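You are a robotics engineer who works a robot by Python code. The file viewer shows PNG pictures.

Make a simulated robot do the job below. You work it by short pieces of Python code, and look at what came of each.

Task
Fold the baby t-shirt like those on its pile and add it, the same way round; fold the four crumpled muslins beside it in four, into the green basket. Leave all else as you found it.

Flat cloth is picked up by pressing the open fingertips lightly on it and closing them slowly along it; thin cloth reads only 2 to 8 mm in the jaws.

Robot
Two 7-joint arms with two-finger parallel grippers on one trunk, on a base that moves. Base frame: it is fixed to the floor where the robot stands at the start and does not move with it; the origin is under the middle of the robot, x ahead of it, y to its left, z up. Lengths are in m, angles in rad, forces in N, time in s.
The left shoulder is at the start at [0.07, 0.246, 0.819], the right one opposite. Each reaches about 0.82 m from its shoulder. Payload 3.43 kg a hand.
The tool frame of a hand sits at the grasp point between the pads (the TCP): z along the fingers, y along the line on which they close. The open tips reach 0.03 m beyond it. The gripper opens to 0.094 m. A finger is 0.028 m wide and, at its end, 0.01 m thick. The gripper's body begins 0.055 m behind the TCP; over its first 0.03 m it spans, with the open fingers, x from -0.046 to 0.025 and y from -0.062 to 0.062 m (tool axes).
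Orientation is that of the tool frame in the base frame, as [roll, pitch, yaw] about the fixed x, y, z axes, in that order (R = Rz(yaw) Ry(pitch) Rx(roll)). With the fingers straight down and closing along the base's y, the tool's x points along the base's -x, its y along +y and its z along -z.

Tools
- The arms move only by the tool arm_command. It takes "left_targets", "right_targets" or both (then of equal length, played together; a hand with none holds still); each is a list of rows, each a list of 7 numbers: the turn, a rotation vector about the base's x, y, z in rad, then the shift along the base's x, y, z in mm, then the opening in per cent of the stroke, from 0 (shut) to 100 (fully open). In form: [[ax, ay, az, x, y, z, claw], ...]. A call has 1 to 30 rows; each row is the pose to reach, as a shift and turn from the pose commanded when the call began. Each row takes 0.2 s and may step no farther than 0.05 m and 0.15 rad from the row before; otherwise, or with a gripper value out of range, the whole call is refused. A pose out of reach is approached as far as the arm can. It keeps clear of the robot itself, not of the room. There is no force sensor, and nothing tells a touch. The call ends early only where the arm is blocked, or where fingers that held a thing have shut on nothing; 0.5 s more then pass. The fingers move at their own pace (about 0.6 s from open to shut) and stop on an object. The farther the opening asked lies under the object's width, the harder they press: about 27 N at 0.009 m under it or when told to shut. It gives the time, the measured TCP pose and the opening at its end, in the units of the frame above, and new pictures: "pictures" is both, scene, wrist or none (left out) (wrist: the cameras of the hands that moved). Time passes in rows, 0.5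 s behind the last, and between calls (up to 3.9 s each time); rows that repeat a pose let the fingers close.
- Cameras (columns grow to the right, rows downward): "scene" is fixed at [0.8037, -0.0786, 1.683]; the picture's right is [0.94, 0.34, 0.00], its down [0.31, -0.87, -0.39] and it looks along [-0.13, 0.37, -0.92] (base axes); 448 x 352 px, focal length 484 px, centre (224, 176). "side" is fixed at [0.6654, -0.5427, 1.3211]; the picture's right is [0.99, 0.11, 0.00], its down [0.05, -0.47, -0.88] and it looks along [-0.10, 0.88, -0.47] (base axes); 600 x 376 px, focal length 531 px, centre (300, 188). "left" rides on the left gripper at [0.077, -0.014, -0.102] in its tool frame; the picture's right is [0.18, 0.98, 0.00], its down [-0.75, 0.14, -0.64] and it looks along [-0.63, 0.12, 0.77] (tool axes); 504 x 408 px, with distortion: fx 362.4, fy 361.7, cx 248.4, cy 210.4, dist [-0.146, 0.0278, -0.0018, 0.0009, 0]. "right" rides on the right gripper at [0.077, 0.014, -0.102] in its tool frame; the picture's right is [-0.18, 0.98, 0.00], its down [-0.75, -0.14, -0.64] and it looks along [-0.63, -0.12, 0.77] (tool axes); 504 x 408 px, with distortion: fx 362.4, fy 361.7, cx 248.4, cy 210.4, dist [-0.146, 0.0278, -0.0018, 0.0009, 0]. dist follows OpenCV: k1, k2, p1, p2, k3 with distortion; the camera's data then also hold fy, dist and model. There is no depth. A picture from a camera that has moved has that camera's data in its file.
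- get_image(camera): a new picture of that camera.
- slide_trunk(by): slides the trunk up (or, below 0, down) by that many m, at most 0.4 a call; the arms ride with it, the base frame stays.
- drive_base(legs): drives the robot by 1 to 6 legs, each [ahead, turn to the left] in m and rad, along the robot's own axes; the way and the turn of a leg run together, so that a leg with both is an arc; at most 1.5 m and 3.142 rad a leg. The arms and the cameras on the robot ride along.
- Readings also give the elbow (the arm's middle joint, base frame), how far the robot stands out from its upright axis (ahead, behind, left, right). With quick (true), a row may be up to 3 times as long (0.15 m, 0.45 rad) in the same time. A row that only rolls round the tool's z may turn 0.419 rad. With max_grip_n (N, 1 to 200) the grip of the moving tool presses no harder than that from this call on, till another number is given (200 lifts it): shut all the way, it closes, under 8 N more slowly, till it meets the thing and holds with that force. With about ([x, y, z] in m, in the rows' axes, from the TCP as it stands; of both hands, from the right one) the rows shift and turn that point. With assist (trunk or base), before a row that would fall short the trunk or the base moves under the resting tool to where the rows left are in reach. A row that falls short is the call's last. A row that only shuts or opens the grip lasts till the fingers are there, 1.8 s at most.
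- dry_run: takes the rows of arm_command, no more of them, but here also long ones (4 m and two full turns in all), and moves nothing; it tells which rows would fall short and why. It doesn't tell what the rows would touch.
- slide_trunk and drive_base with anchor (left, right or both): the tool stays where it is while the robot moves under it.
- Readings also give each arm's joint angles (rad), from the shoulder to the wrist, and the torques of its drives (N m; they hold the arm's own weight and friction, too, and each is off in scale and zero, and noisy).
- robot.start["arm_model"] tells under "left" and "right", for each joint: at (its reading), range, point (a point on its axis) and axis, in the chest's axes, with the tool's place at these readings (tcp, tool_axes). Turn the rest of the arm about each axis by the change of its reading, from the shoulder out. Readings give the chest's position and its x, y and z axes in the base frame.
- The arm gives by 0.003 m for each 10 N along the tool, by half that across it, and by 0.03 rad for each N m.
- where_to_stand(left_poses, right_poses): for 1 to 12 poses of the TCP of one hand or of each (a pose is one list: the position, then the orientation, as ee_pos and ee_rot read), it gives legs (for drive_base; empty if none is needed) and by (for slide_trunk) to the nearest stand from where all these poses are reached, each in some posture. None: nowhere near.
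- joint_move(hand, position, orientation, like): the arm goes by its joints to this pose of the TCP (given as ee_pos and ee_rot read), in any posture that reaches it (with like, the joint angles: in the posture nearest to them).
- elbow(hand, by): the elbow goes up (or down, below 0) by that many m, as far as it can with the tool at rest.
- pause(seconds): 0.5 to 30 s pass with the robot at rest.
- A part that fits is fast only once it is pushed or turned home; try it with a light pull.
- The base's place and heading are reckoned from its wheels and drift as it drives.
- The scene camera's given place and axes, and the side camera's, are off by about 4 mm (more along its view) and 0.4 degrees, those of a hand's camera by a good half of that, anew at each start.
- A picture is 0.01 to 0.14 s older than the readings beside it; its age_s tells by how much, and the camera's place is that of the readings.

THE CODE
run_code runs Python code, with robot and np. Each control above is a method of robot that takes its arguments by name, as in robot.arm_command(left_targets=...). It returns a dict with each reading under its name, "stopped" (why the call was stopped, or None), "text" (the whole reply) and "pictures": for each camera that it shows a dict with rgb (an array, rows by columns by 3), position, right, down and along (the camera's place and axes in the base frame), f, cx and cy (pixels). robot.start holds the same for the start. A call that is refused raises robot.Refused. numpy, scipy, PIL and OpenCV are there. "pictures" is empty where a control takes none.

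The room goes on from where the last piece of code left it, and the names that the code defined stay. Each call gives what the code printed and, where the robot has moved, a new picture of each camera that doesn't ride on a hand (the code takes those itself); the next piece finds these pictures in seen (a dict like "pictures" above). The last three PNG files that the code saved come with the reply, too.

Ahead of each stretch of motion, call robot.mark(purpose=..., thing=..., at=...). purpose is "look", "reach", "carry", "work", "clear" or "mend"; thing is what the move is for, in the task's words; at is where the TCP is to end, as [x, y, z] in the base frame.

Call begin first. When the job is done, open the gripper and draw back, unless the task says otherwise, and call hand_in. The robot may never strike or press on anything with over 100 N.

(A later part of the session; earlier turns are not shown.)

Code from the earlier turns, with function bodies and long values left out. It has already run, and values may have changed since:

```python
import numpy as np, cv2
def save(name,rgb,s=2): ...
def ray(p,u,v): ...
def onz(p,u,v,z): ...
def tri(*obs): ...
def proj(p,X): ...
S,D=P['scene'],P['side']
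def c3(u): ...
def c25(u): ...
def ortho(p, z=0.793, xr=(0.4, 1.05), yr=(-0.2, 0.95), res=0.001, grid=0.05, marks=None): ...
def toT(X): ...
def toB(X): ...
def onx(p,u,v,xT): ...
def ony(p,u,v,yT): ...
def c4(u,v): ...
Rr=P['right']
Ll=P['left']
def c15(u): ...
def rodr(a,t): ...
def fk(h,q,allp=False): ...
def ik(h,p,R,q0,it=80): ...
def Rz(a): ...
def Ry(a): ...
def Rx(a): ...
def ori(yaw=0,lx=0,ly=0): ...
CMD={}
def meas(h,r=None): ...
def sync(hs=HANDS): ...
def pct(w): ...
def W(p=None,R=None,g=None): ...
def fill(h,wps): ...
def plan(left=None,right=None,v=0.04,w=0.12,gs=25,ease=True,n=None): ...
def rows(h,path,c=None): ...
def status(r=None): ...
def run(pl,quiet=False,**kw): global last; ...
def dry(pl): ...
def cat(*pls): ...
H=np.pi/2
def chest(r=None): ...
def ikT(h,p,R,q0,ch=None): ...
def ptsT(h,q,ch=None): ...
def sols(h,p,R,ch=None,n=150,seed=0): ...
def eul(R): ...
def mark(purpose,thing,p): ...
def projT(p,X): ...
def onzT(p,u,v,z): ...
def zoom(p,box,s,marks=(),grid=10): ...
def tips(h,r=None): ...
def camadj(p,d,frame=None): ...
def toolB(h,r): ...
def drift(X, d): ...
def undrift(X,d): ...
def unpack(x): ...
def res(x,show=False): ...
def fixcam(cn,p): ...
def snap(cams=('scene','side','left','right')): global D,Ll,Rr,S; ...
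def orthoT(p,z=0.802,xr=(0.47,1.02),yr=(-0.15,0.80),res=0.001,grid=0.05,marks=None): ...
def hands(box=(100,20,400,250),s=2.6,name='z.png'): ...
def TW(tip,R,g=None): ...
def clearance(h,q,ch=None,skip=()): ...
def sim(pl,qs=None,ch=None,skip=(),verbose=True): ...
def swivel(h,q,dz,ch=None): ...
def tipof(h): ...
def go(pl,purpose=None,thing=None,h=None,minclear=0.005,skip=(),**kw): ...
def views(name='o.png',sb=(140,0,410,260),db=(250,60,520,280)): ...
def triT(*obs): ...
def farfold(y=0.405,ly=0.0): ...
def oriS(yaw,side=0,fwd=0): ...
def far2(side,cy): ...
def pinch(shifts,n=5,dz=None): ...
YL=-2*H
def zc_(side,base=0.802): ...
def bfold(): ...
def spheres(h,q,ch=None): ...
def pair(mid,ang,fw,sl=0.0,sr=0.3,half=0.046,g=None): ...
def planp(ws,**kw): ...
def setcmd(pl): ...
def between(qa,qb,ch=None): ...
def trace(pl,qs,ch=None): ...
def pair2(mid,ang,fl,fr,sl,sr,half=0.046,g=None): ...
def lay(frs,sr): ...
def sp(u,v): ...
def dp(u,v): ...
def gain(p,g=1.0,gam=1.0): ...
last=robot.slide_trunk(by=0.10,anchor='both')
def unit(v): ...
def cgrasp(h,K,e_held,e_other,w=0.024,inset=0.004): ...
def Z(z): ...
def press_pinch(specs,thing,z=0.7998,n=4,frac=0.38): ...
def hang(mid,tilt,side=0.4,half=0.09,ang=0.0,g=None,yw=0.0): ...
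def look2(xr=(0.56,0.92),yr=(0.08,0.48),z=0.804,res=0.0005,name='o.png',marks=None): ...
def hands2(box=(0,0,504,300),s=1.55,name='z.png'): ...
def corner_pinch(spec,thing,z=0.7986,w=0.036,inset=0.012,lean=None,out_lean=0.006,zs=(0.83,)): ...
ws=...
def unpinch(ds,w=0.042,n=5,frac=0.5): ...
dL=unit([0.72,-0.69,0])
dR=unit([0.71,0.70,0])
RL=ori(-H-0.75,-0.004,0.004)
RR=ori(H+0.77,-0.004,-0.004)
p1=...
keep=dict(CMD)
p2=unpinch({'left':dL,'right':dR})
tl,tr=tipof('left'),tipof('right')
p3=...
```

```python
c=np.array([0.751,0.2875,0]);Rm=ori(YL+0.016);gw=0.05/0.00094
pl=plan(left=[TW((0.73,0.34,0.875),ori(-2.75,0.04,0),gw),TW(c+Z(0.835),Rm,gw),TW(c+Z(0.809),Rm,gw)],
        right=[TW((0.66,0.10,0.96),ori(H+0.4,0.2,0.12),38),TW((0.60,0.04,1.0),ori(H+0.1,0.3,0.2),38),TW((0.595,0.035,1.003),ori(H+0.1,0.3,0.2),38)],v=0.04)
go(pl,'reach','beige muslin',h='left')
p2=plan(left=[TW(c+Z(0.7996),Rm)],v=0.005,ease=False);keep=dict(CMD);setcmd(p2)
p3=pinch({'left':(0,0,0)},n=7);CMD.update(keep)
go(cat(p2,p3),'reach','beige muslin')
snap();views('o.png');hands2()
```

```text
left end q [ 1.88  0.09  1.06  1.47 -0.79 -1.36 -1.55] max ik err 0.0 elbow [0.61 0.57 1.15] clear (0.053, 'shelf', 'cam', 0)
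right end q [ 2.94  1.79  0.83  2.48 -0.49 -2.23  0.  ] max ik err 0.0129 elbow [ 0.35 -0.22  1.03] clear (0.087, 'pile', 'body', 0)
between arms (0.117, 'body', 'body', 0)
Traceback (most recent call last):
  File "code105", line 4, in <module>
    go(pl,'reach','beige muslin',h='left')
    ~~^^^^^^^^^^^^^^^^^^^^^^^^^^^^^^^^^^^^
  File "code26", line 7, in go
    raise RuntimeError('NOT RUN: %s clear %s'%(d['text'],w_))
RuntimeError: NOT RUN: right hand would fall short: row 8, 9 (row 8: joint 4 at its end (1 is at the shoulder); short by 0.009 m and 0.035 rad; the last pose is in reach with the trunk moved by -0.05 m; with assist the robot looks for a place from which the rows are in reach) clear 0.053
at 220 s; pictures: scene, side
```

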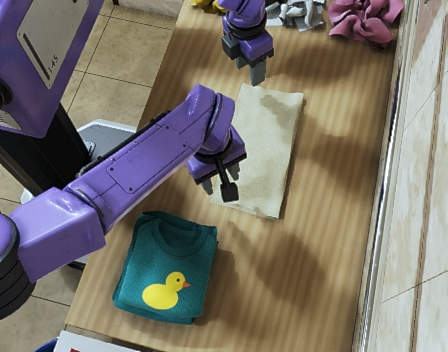

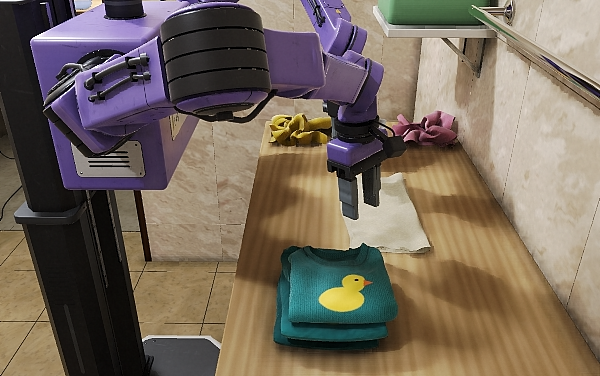

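```python
pl=plan(left=[TW((0.73,0.34,0.875),ori(-2.75,0.04,0),gw),TW(c+Z(0.835),Rm,gw),TW(c+Z(0.809),Rm,gw)],
        right=[TW((0.68,0.11,0.95),ori(H+0.45,0.15,0.12),38),TW((0.663,0.063,0.985),ori(H+0.2,0.2,0.25),38),TW((0.66,0.06,0.987),ori(H+0.2,0.2,0.25),38)],v=0.04)
go(pl,'reach','beige muslin',h='left')
p2=plan(left=[TW(c+Z(0.7996),Rm)],v=0.005,ease=False);keep=dict(CMD);setcmd(p2)
p3=pinch({'left':(0,0,0)},n=7);CMD.update(keep)
go(cat(p2,p3),'reach','beige muslin')
snap();views('o.png');hands2()
```

```text
left end q [ 1.88  0.09  1.06  1.47 -0.79 -1.36 -1.55] max ik err 0.0 elbow [0.61 0.57 1.15] clear (0.053, 'shelf', 'cam', 0)
right end q [ 2.64  1.48  0.88  2.3  -0.68 -1.77 -0.38] max ik err 0.0001 elbow [ 0.38 -0.22  1.11] clear (0.085, 'pile', 'body', 0)
between arms (0.114, 'body', 'body', 0)
left T [0.7507 0.2873 0.84  ] err mm [-0.3 -0.2  1. ] rot err 0.003 w 0.0499 q [ 1.89  0.09  1.05  1.46 -0.78 -1.35 -1.56] elb [0.61 0.56 1.16]
right T [0.6535 0.0528 1.0162] err mm [-0.6  0.2  0.7] rot err 0.003 w 0.0349 q [ 2.64  1.48  0.88  2.3  -0.68 -1.78 -0.38] elb [ 0.38 -0.22  1.11]
chest [0.263 0.314 1.079] t 222.3 stopped None
left end q [ 1.87  0.08  1.04  1.46 -0.8  -1.33 -1.56] max ik err 0.0 elbow [0.61 0.56 1.15] clear (0.056, 'shelf', 'fore', 1)
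left T [0.7505 0.2867 0.8311] err mm [-0.5 -0.8  1.5] rot err 0.003 w 0.0106 q [ 1.88  0.08  1.04  1.46 -0.79 -1.33 -1.56] elb [0.61 0.56 1.15]
right T [0.6535 0.0525 1.0161] err mm [-0.6 -0.1  0.6] rot err 0.004 w 0.0349 q [ 2.64  1.48  0.88  2.3  -0.68 -1.78 -0.38] elb [ 0.38 -0.22  1.11]
chest [0.263 0.314 1.079] t 225.8 stopped None
at 226 s; pictures: scene, side, o.png, z.png
```

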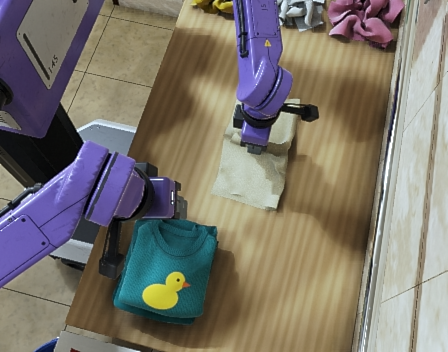

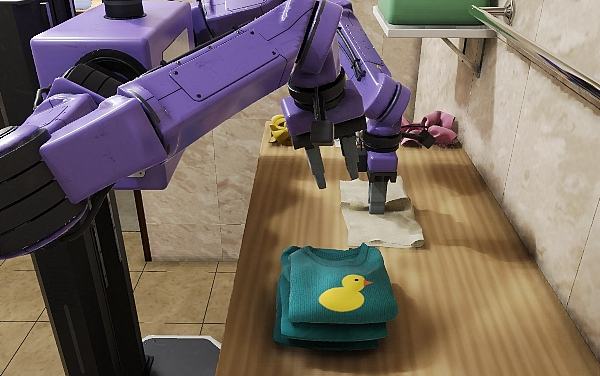

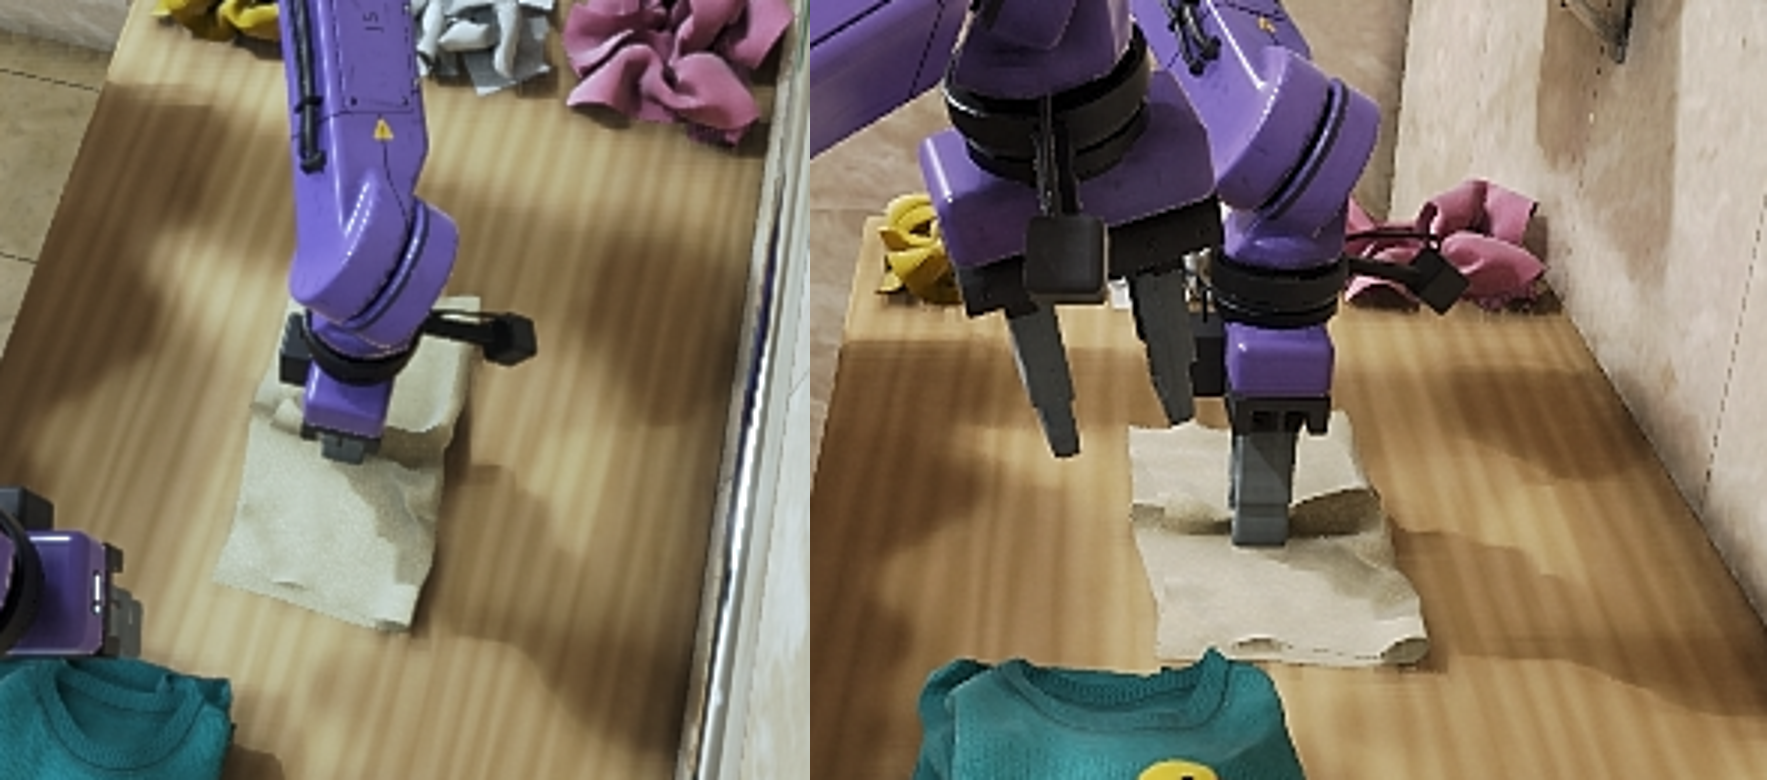

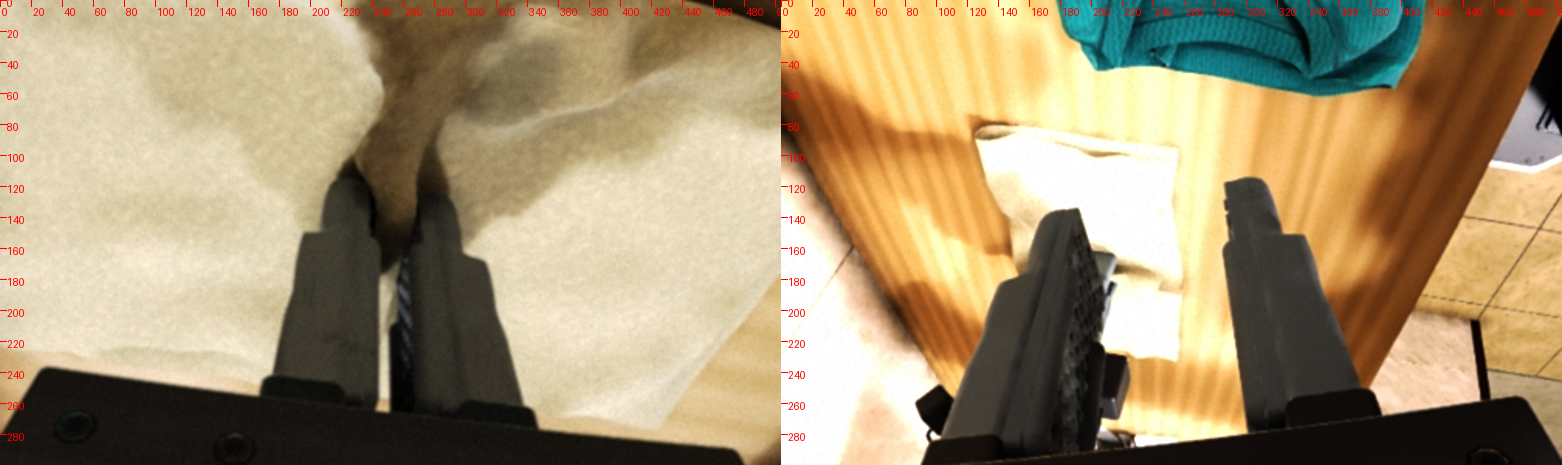

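```python
r=robot.get_image(camera='left');print([k for k in r.keys()]);print(r['text'][:1200])
print(CMD['left'][2])
snap();hands2()
```

```text
['stopped', 'text', 'taken', 'pictures']
taken
0.0
at 226 s; pictures: z.png
```

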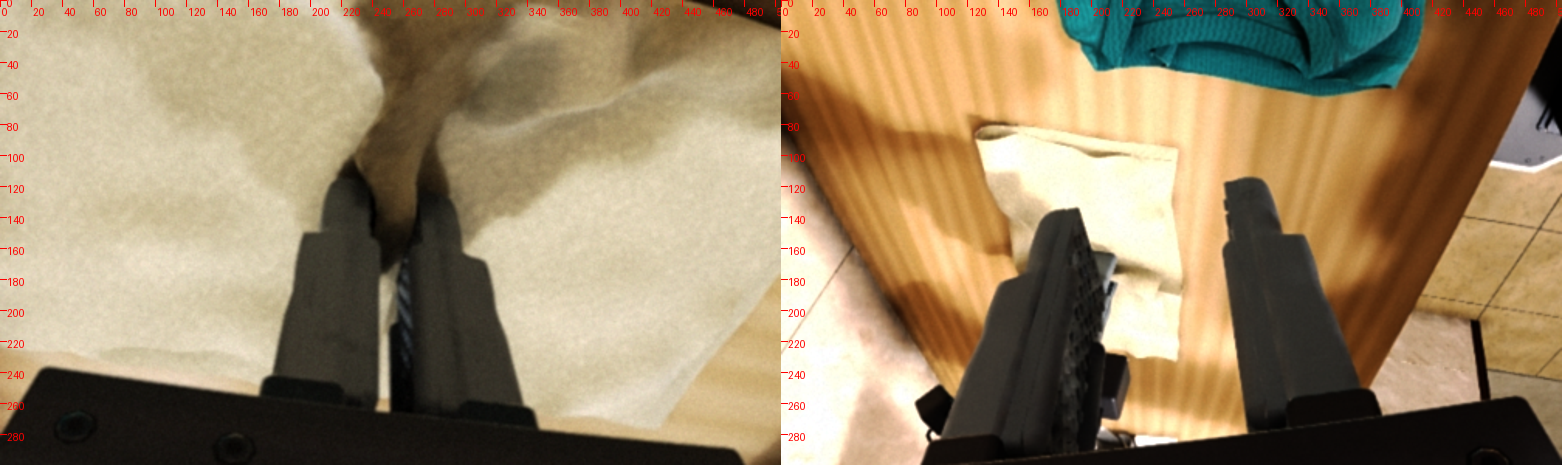

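```python
pl=plan(left=[TW(c+Z(0.806),Rm,0),TW(c+Z(0.83),Rm,0),TW(c+[0,0.0,0.95],ori(YL,0.0,0),0)],v=[0.004,0.015,0.03],ease=False)
go(pl,'work','beige muslin')
snap();views('o.png');hands2()
```

```text
left end q [ 2.12  0.13  1.17  1.43 -0.48 -1.64 -1.53] max ik err 0.0 elbow [0.58 0.57 1.22] clear (0.057, 'shelf', 'fore', 0)
left T [0.7501 0.2876 0.9814] err mm [-0.9  0.1  1.4] rot err 0.004 w 0.0102 q [ 2.12  0.14  1.18  1.44 -0.49 -1.64 -1.52] elb [0.58 0.58 1.22]
right T [0.6539 0.0526 1.0159] err mm [-0.2 -0.   0.4] rot err 0.003 w 0.0349 q [ 2.64  1.48  0.88  2.31 -0.68 -1.77 -0.38] elb [ 0.38 -0.22  1.11]
chest [0.263 0.314 1.08 ] t 228.0 stopped None
at 228 s; pictures: scene, side, o.png, z.png
```

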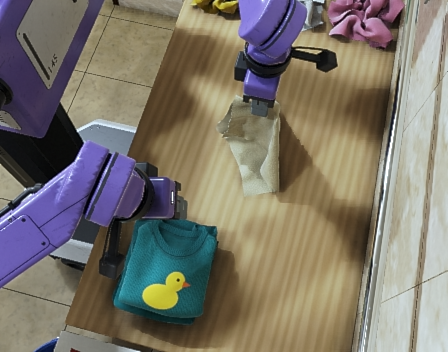

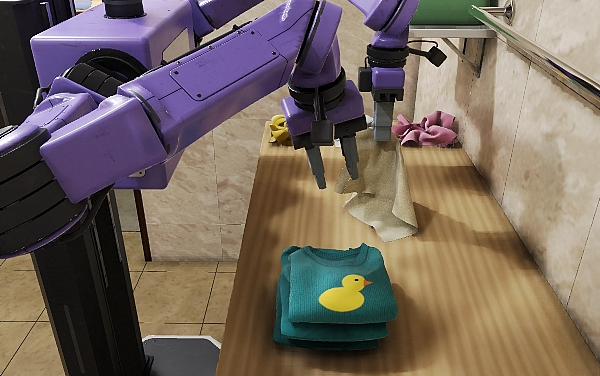

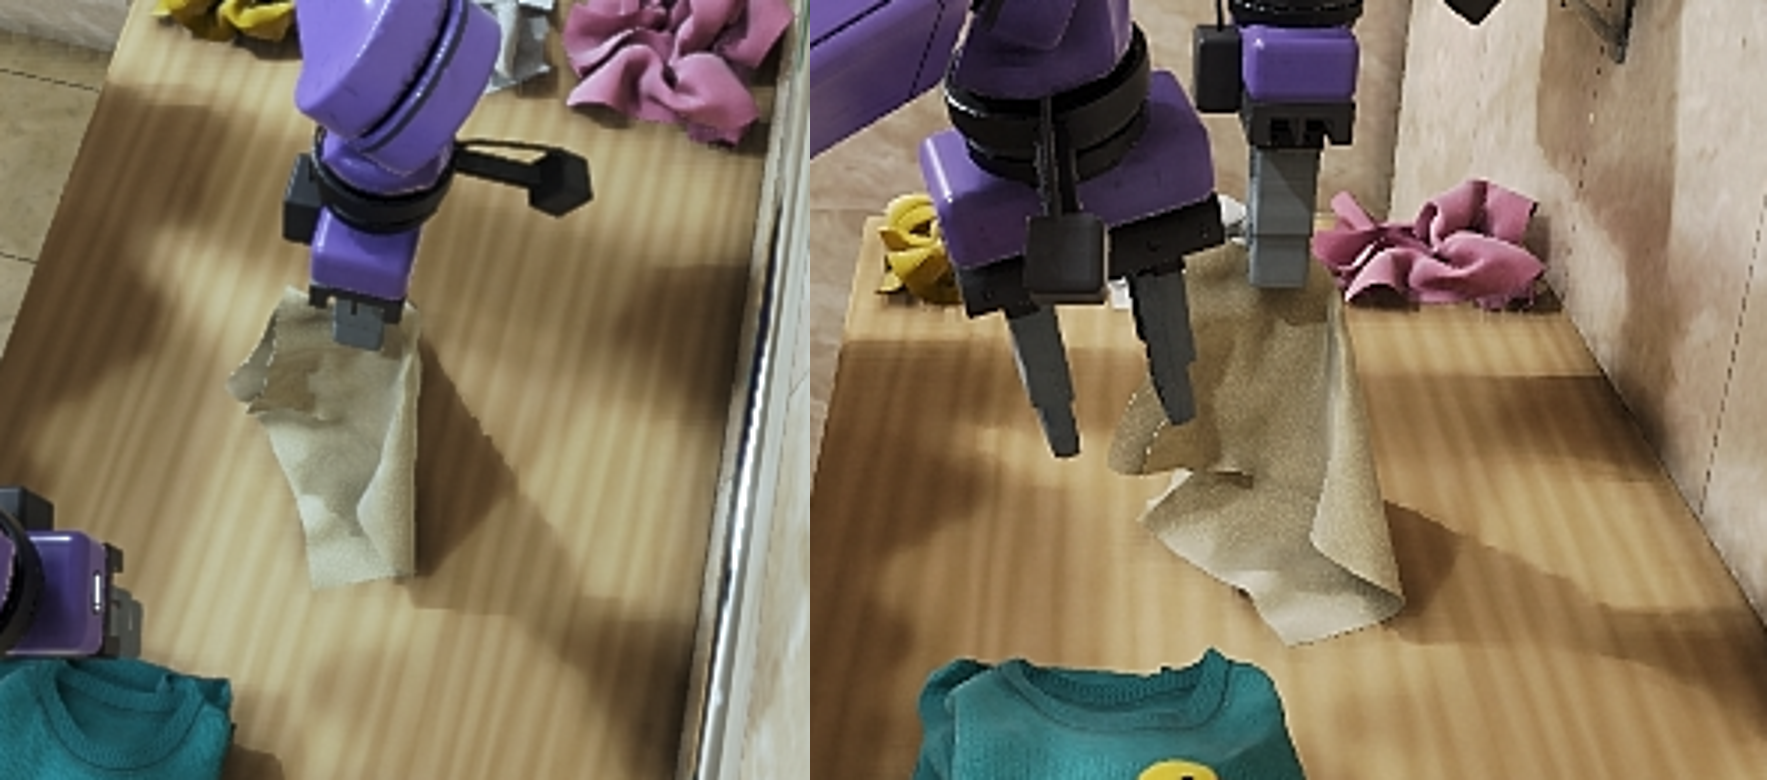

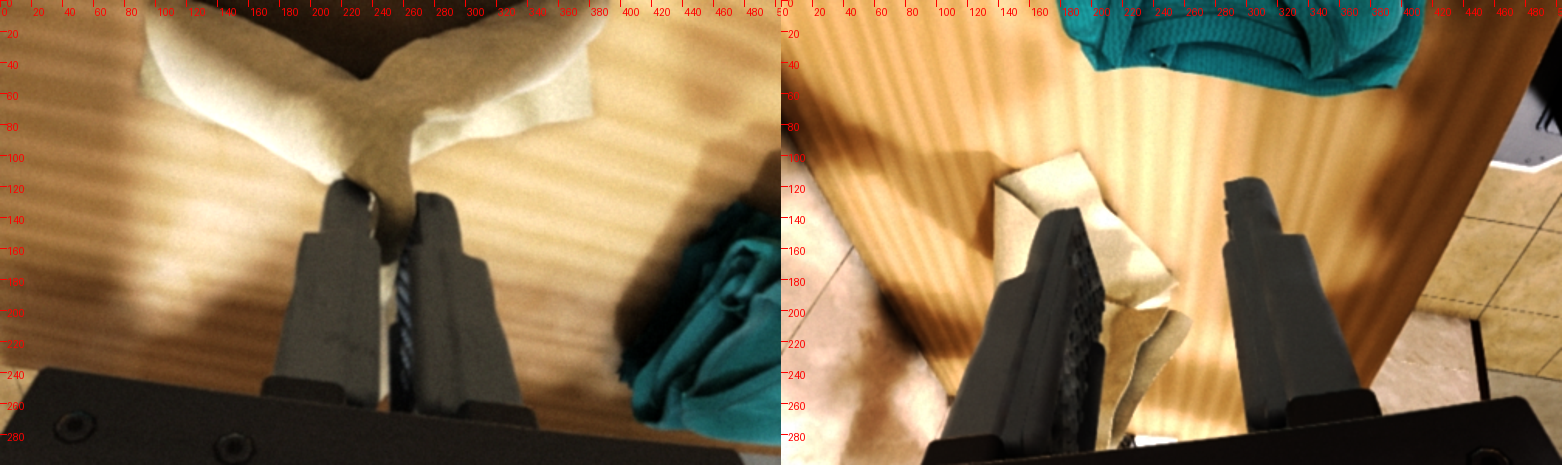

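```python
save('o.png',np.hstack([zoom(gain(S,1.2,1.3),(200,80,300,210),6,grid=10),zoom(gain(D,1.25,1.3),(325,115,430,245),6,grid=10)]),1)
save('z.png',np.hstack([zoom(gain(Rr,1,2.2),(120,80,300,300),4,grid=20),zoom(gain(Ll,1.1,1.2),(60,0,420,220),4,grid=20)[:880,:1100]]),1)
```

```text
at 228 s; pictures: o.png, z.png
```

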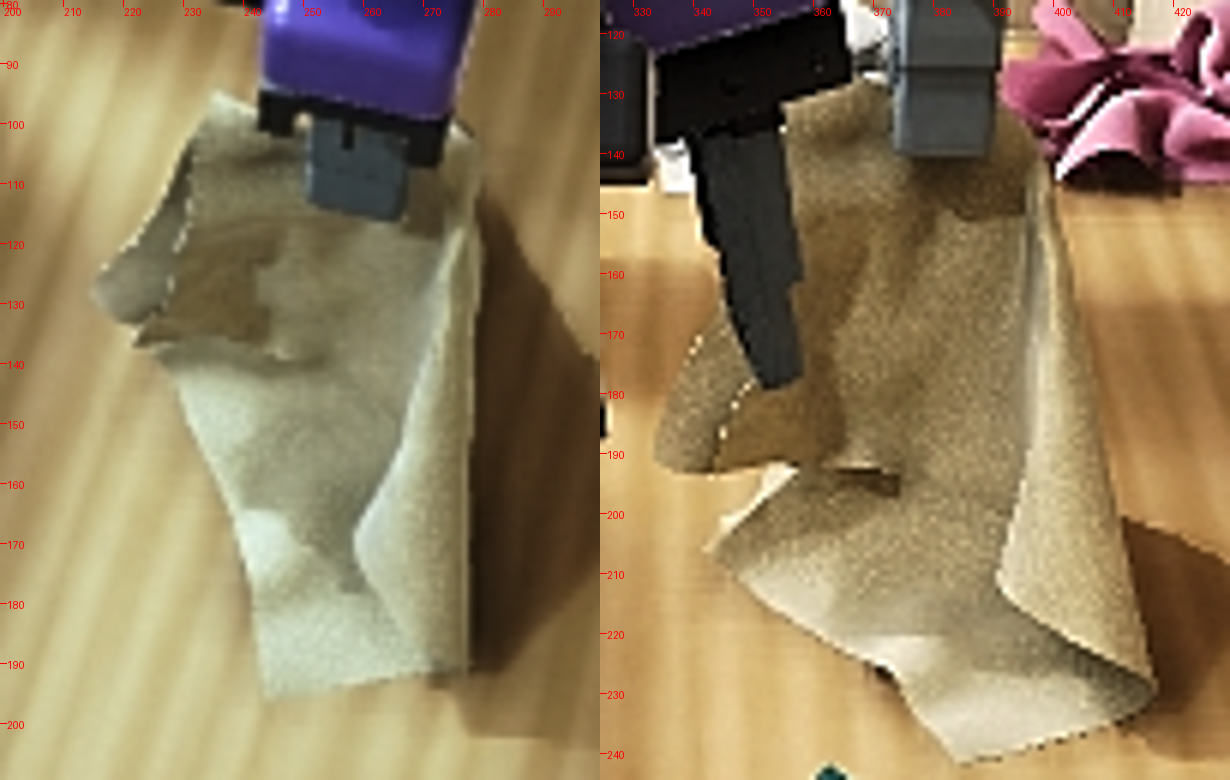

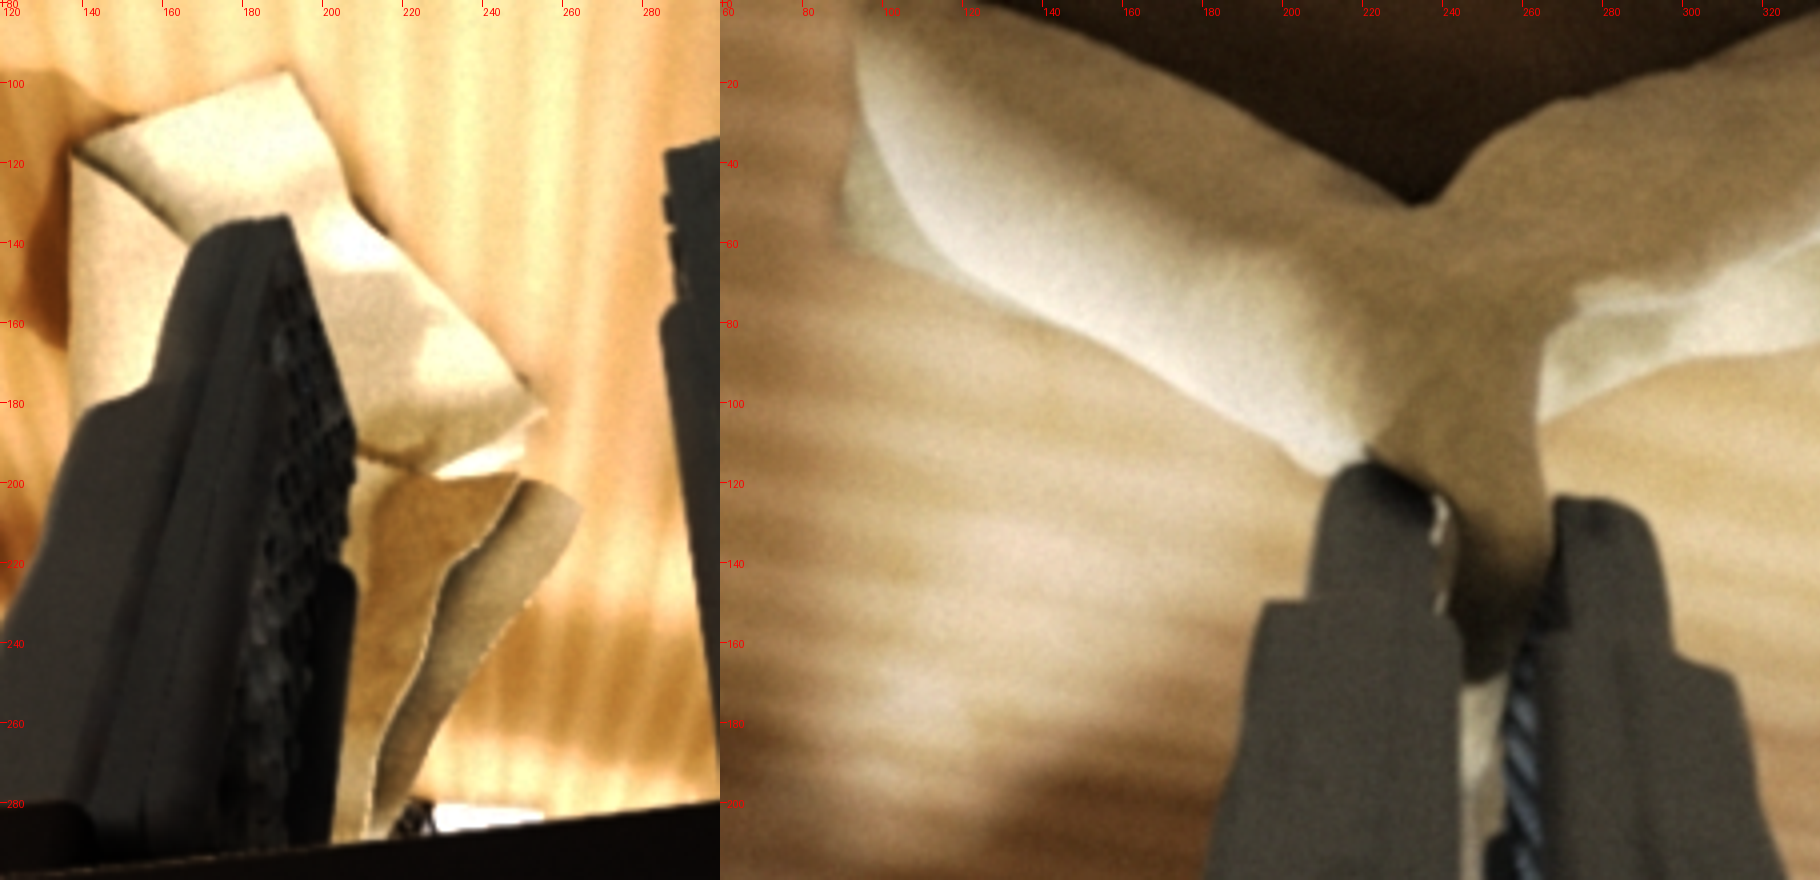

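```python
print('A',triT((S,244,196),(D,385,242),(Rr,191,97)))
print('B',triT((S,278,191),(D,417,229),(Rr,137,116)))
print('C',triT((D,342,206),(Rr,256,183)))
print('E',triT((S,215,128),(D,333,190),(Rr,265,207)))
print('E2',triT((S,222,137),(D,344,192),(Rr,250,199)))
print('F',triT((S,258,170),(D,390,211)))
print('G',onzT(Ll,90,58,0.803),onzT(Ll,93,20,0.82))
save('z.png',gain(Ll,1.1,1.2)['rgb'],2)
```

```text
A (array([0.754 , 0.1758, 0.8053]), [0.0009, 0.0016, 0.0023])
B (array([0.8135, 0.1974, 0.8183]), [0.0016, 0.0024, 0.0025])
C (array([0.6875, 0.3024, 0.8018]), [0.0009, 0.0009])
E (array([0.668 , 0.2823, 0.8492]), [0.0004, 0.0017, 0.0019])
E2 (array([0.6861, 0.2645, 0.8545]), [0.0012, 0.0011, 0.0021])
F (array([0.7672, 0.2209, 0.8386]), [0.0014, 0.0014])
G [0.7243774  0.40739386 0.803     ] [0.75794614 0.3978004  0.82      ]
at 228 s; pictures: z.png
```

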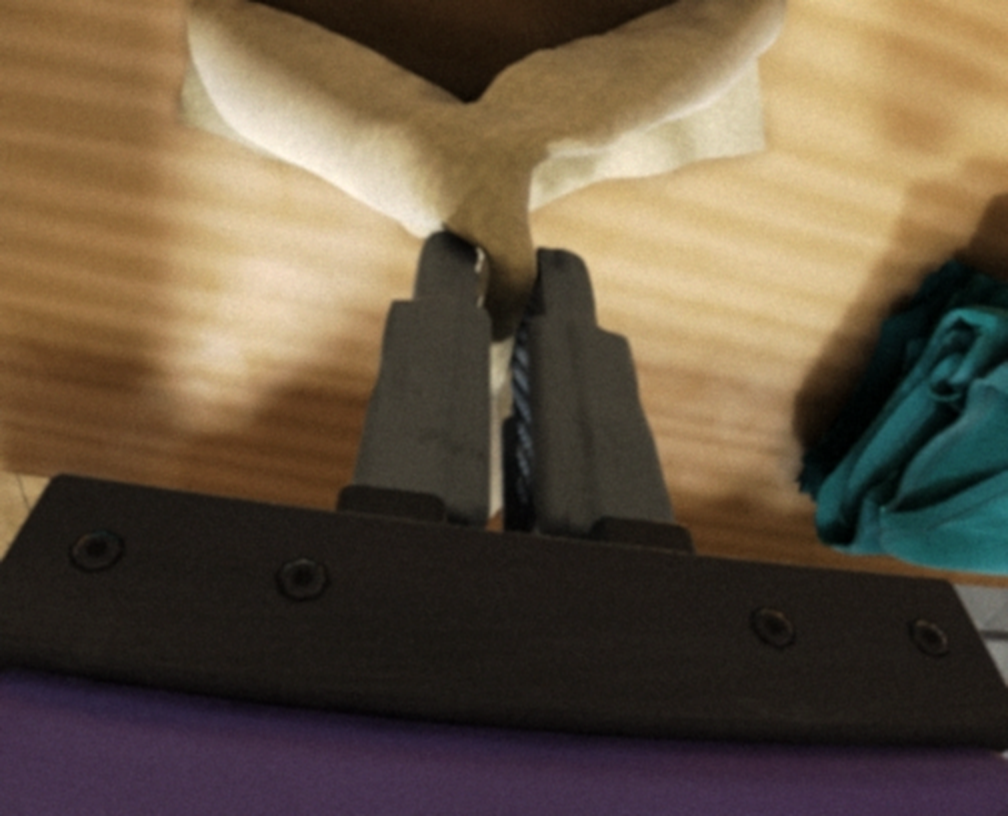

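```python
pl=plan(left=[TW((0.80,0.288,0.915),ori(YL+0.1,0.25,0),0),TW((0.85,0.29,0.865),ori(YL+0.2,0.45,0),0),TW((0.892,0.29,0.818),ori(YL+0.25,0.6,0),0)],v=0.028)
keep=dict(CMD);setcmd(pl)
p2=plan(left=[TW((0.893,0.29,0.822),ori(YL+0.25,0.6,0),38)],gs=20,ease=False);setcmd(p2)
p3=plan(left=[TW((0.86,0.31,0.885),ori(YL+0.4,0.5,0),38),TW((0.735,0.395,0.88),ori(-2.35,0.12,0),38)],v=0.04)
CMD.update(keep)
go(cat(pl,p2,p3),'mend','beige muslin')
snap();views('o.png');look2(xr=(0.6,0.98),name='p.png');hands2()
```

```text
left end q [ 2.27  0.4   0.88  1.9  -0.81 -1.21 -0.84] max ik err 0.0 elbow [0.55 0.66 1.24] clear (0.041, 'shelf', 'cam', 17)
left T [0.7311 0.3938 0.911 ] err mm [-0.3 -1.2  1.2] rot err 0.005 w 0.0358 q [ 2.27  0.4   0.88  1.9  -0.81 -1.21 -0.84] elb [0.55 0.66 1.24]
right T [0.6538 0.0521 1.0158] err mm [-0.3 -0.5  0.3] rot err 0.003 w 0.0349 q [ 2.64  1.48  0.88  2.3  -0.68 -1.78 -0.38] elb [ 0.38 -0.22  1.11]
chest [0.263 0.314 1.08 ] t 232.9 stopped None
at 233 s; pictures: scene, side, o.png, p.png, z.png
```

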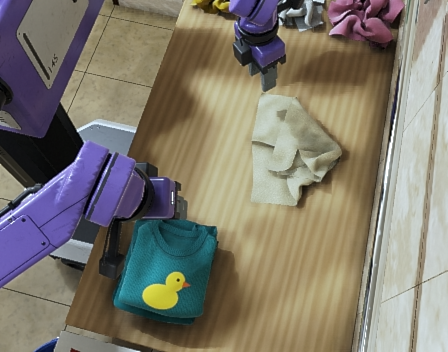

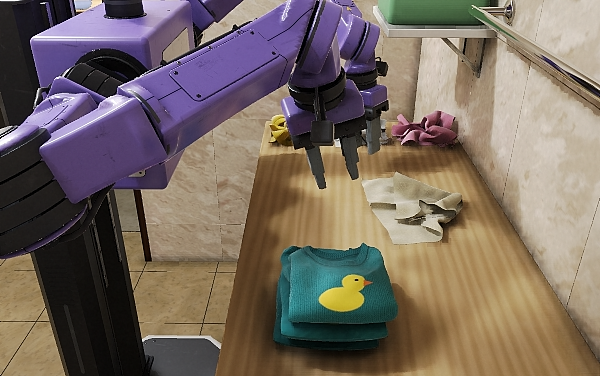

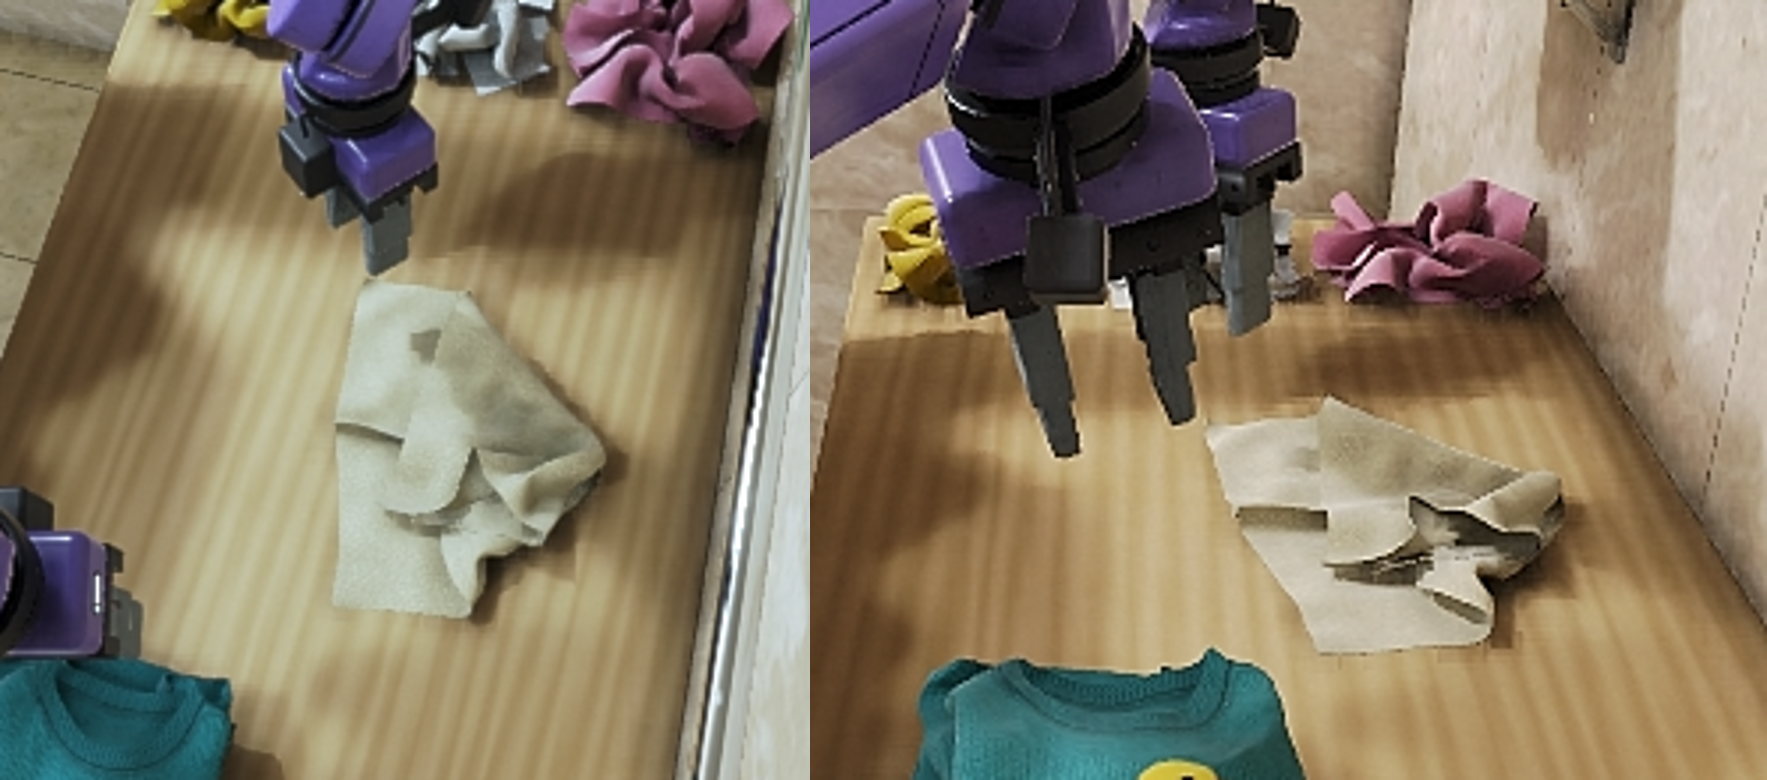

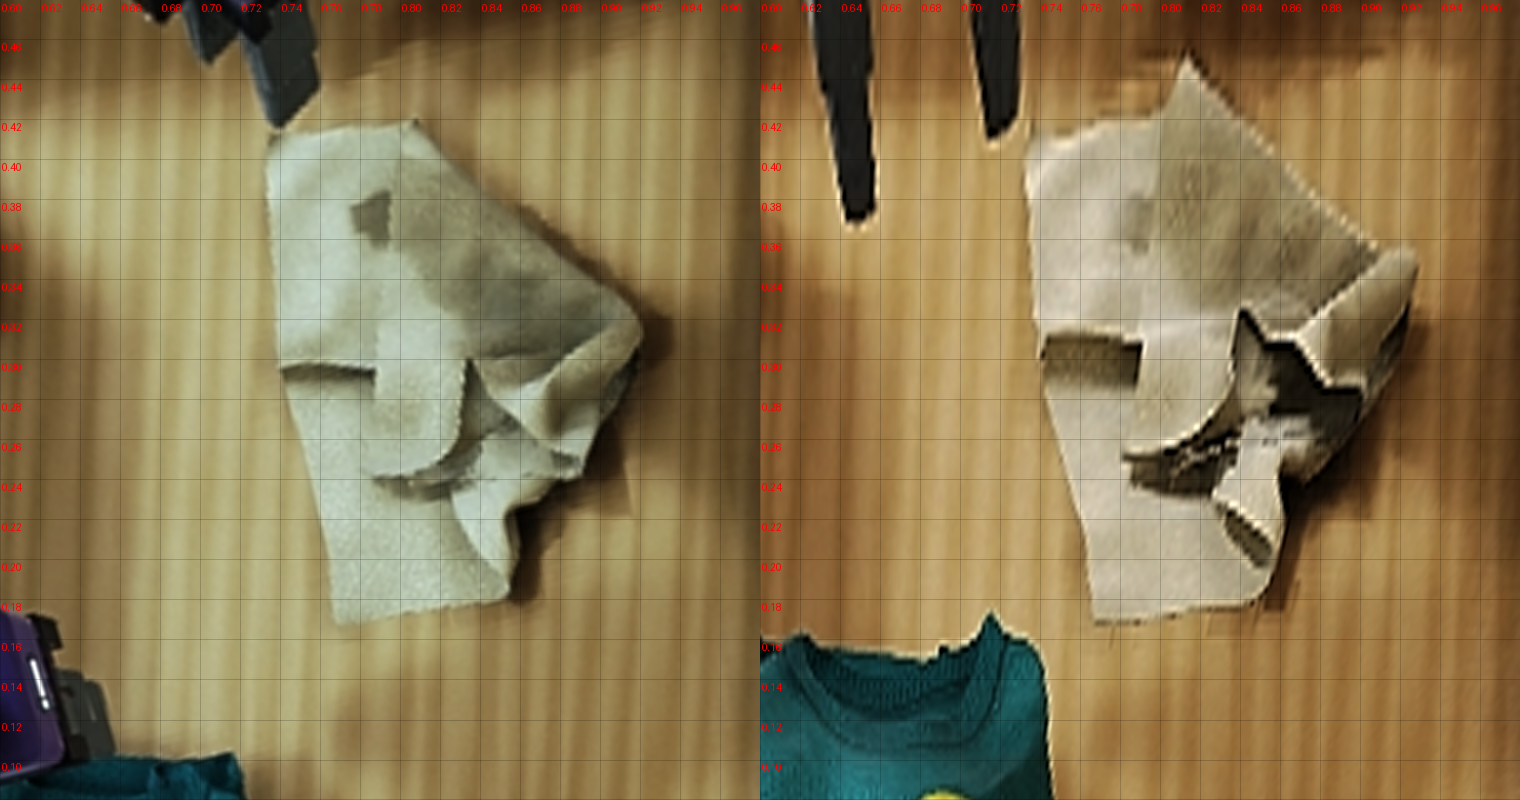

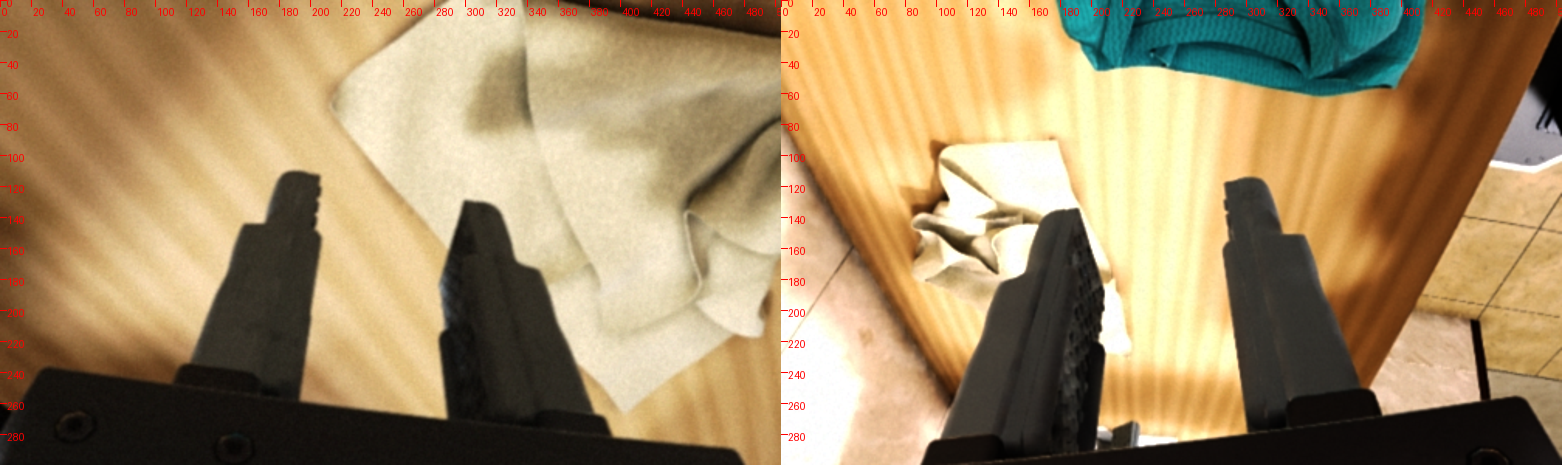

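```python
print(onzT(Ll,213,68,0.802),onzT(Ll,403,266,0.802),onzT(Rr,178,91,0.802))
spec={'left':((0.732,0.410),(0.06,-1),(1,0.15)),'right':((0.767,0.168),(-0.12,1),(1,0.14))}
cL,dL,yL=cgrasp('left',*spec['left'],w=0.036,inset=0.012);cR,dR,yR=cgrasp('right',*spec['right'],w=0.036,inset=0.012)
pl=plan(left=[TW(cL+[-0.008,0,0.87],ori(yL,0.06,0),38.3),TW(cL+Z(0.85),ori(yL,0.0,0),38.3)],right=[TW((0.73,0.13,0.94),ori(H+0.55,0.1,0.12),38.3),TW(cR+Z(0.85),ori(yR,0,0.0),38.3)],v=0.04)
go(pl,'reach','beige muslin')
snap()
a=orthoT(gain(Ll,1.0,1.8),0.802,(0.70,0.86),(0.32,0.46),0.00025,0.02,marks=[spec['left'][0]])
b=orthoT(gain(Rr,1,3),0.802,(0.73,0.89),(0.13,0.27),0.00025,0.02,marks=[spec['right'][0]])
save('o.png',np.hstack([a,b]),1)
```

```text
[0.73300722 0.41187824 0.802     ] [0.76803332 0.17200662 0.802     ] [0.77021553 0.17488415 0.802     ]
left end q [ 2.13  0.33  0.87  1.7  -0.68 -1.27 -0.87] max ik err 0.0001 elbow [0.58 0.64 1.21] clear (0.029, 'shelf', 'fore', 7)
right end q [ 2.01  0.53  0.99  1.66 -0.79 -1.44 -1.11] max ik err 0.0 elbow [ 0.58 -0.05  1.18] clear (0.067, 'pile', 'body', 7)
between arms (0.074, 'body', 'body', 7)
left T [0.7548 0.3907 0.8809] err mm [-0.5 -0.4  0.9] rot err 0.003 w 0.0358 q [ 2.13  0.34  0.88  1.7  -0.69 -1.28 -0.86] elb [0.58 0.64 1.21]
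right T [0.7844 0.1912 0.8809] err mm [-0.9 -0.6  0.9] rot err 0.004 w 0.0349 q [ 2.01  0.53  1.    1.66 -0.78 -1.45 -1.1 ] elb [ 0.58 -0.05  1.18]
chest [0.263 0.314 1.079] t 235.0 stopped None
at 235 s; pictures: scene, side, o.png
```

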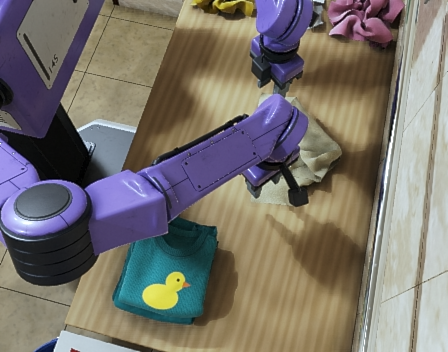

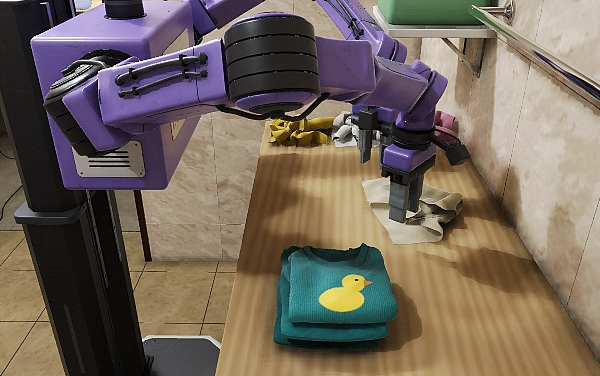

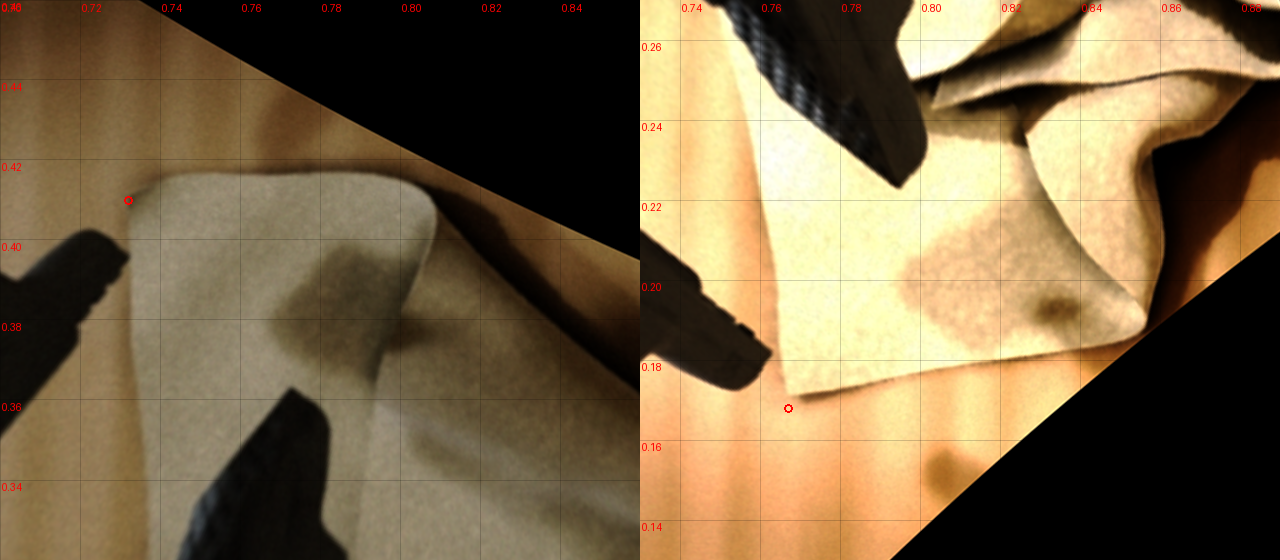

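```python
GP=corner_pinch({'left':((0.732,0.414),(0.05,-1),(1,0.02)),'right':((0.767,0.171),(-0.12,1),(1,0.16))},'beige muslin')
snap();hands2()
```

```text
left end q [ 2.    0.28  0.87  1.61 -0.78 -1.22 -0.94] max ik err 0.0 elbow [0.6  0.62 1.18] clear (0.022, 'shelf', 'fore', 9)
right end q [ 1.89  0.45  0.99  1.57 -0.87 -1.36 -1.13] max ik err 0.0 elbow [ 0.6  -0.03  1.15] clear (0.045, 'pile', 'body', 2)
between arms (0.049, 'body', 'body', 9)
left T [0.7642 0.3828 0.8308] err mm [-1.  -0.3  2.2] rot err 0.005 w 0.0022 q [ 2.01  0.28  0.87  1.62 -0.78 -1.21 -0.94] elb [0.6  0.62 1.18]
right T [0.7932 0.2069 0.832 ] err mm [-1.1 -0.3  3.4] rot err 0.006 w 0.0 q [ 1.89  0.46  1.    1.58 -0.88 -1.37 -1.12] elb [ 0.6  -0.03  1.15]
chest [0.262 0.314 1.079] t 237.9 stopped None
at 238 s; pictures: scene, side, z.png
```

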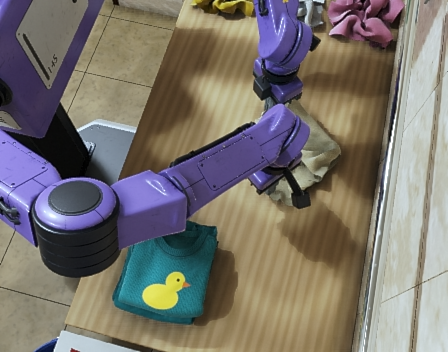

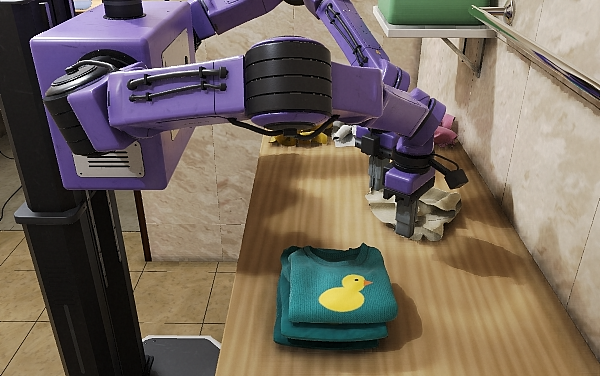

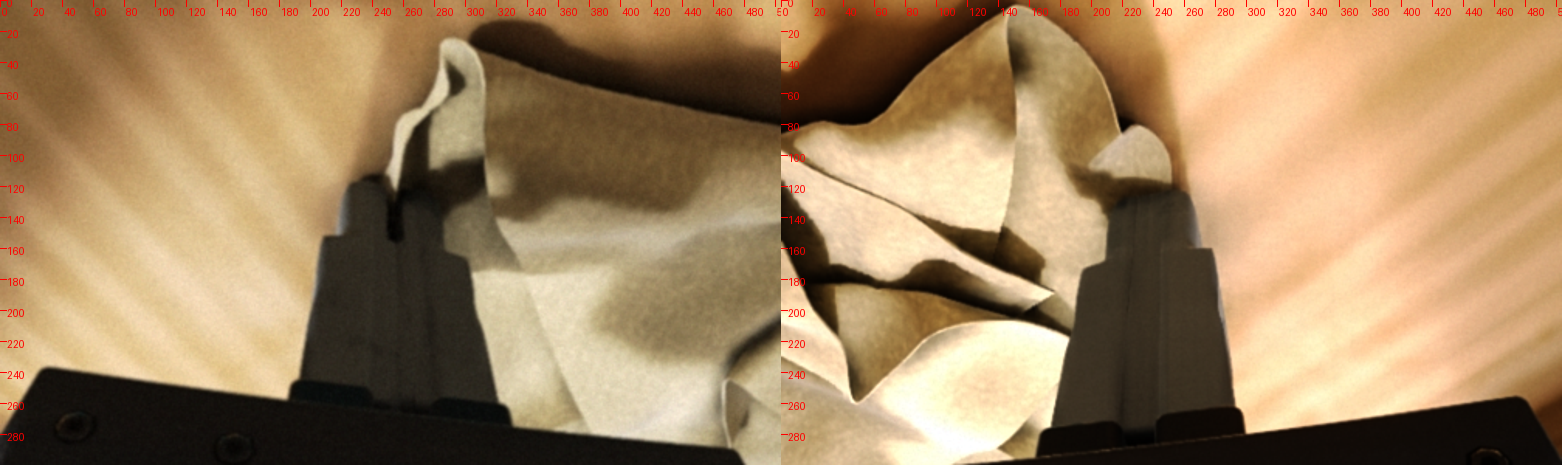

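```python
p,Rm_=meas('right',last);c,d,y=GP['right'];print('tool z',Rm_[:,2].round(4),'along d',Rm_[:,2]@d)
p,Rm_=meas('left',last);print('left tool z',Rm_[:,2].round(4),'along d',Rm_[:,2]@GP['left'][1])
t=tipof('right')
pl=plan(right=[TW((t[0],t[1],0.82),ori(y),0),TW((t[0]-0.004,t[1]-0.004,0.84),ori(y),42.5)],v=0.025,ease=False)
go(pl,'mend','beige muslin')
snap()
b=orthoT(gain(Rr,1,2.5),0.802,(0.73,0.89),(0.13,0.27),0.00025,0.02)
save('o.png',np.hstack([b,zoom(gain(Rr,1.0,2),(80,0,380,224),2.5,grid=20)]),1)
```

```text
tool z [ 6.0e-04 -2.5e-03 -1.0e+00] along d -0.0015979351948913157
left tool z [ 2.0e-04  2.5e-03 -1.0e+00] along d -0.0015919007488713818
right end q [ 1.96  0.49  1.01  1.61 -0.81 -1.44 -1.11] max ik err 0.0001 elbow [ 0.59 -0.04  1.17] clear (0.063, 'pile', 'body', 0)
left T [0.7647 0.3828 0.8308] err mm [-0.5 -0.3  2.2] rot err 0.003 w 0.0022 q [ 2.01  0.28  0.87  1.62 -0.78 -1.21 -0.94] elb [0.6  0.62 1.18]
right T [0.7896 0.202  0.8712] err mm [-0.6 -1.   1.2] rot err 0.003 w 0.0403 q [ 1.96  0.5   1.02  1.62 -0.81 -1.45 -1.1 ] elb [ 0.59 -0.04  1.17]
chest [0.263 0.314 1.08 ] t 239.0 stopped None
at 239 s; pictures: scene, side, o.png
```

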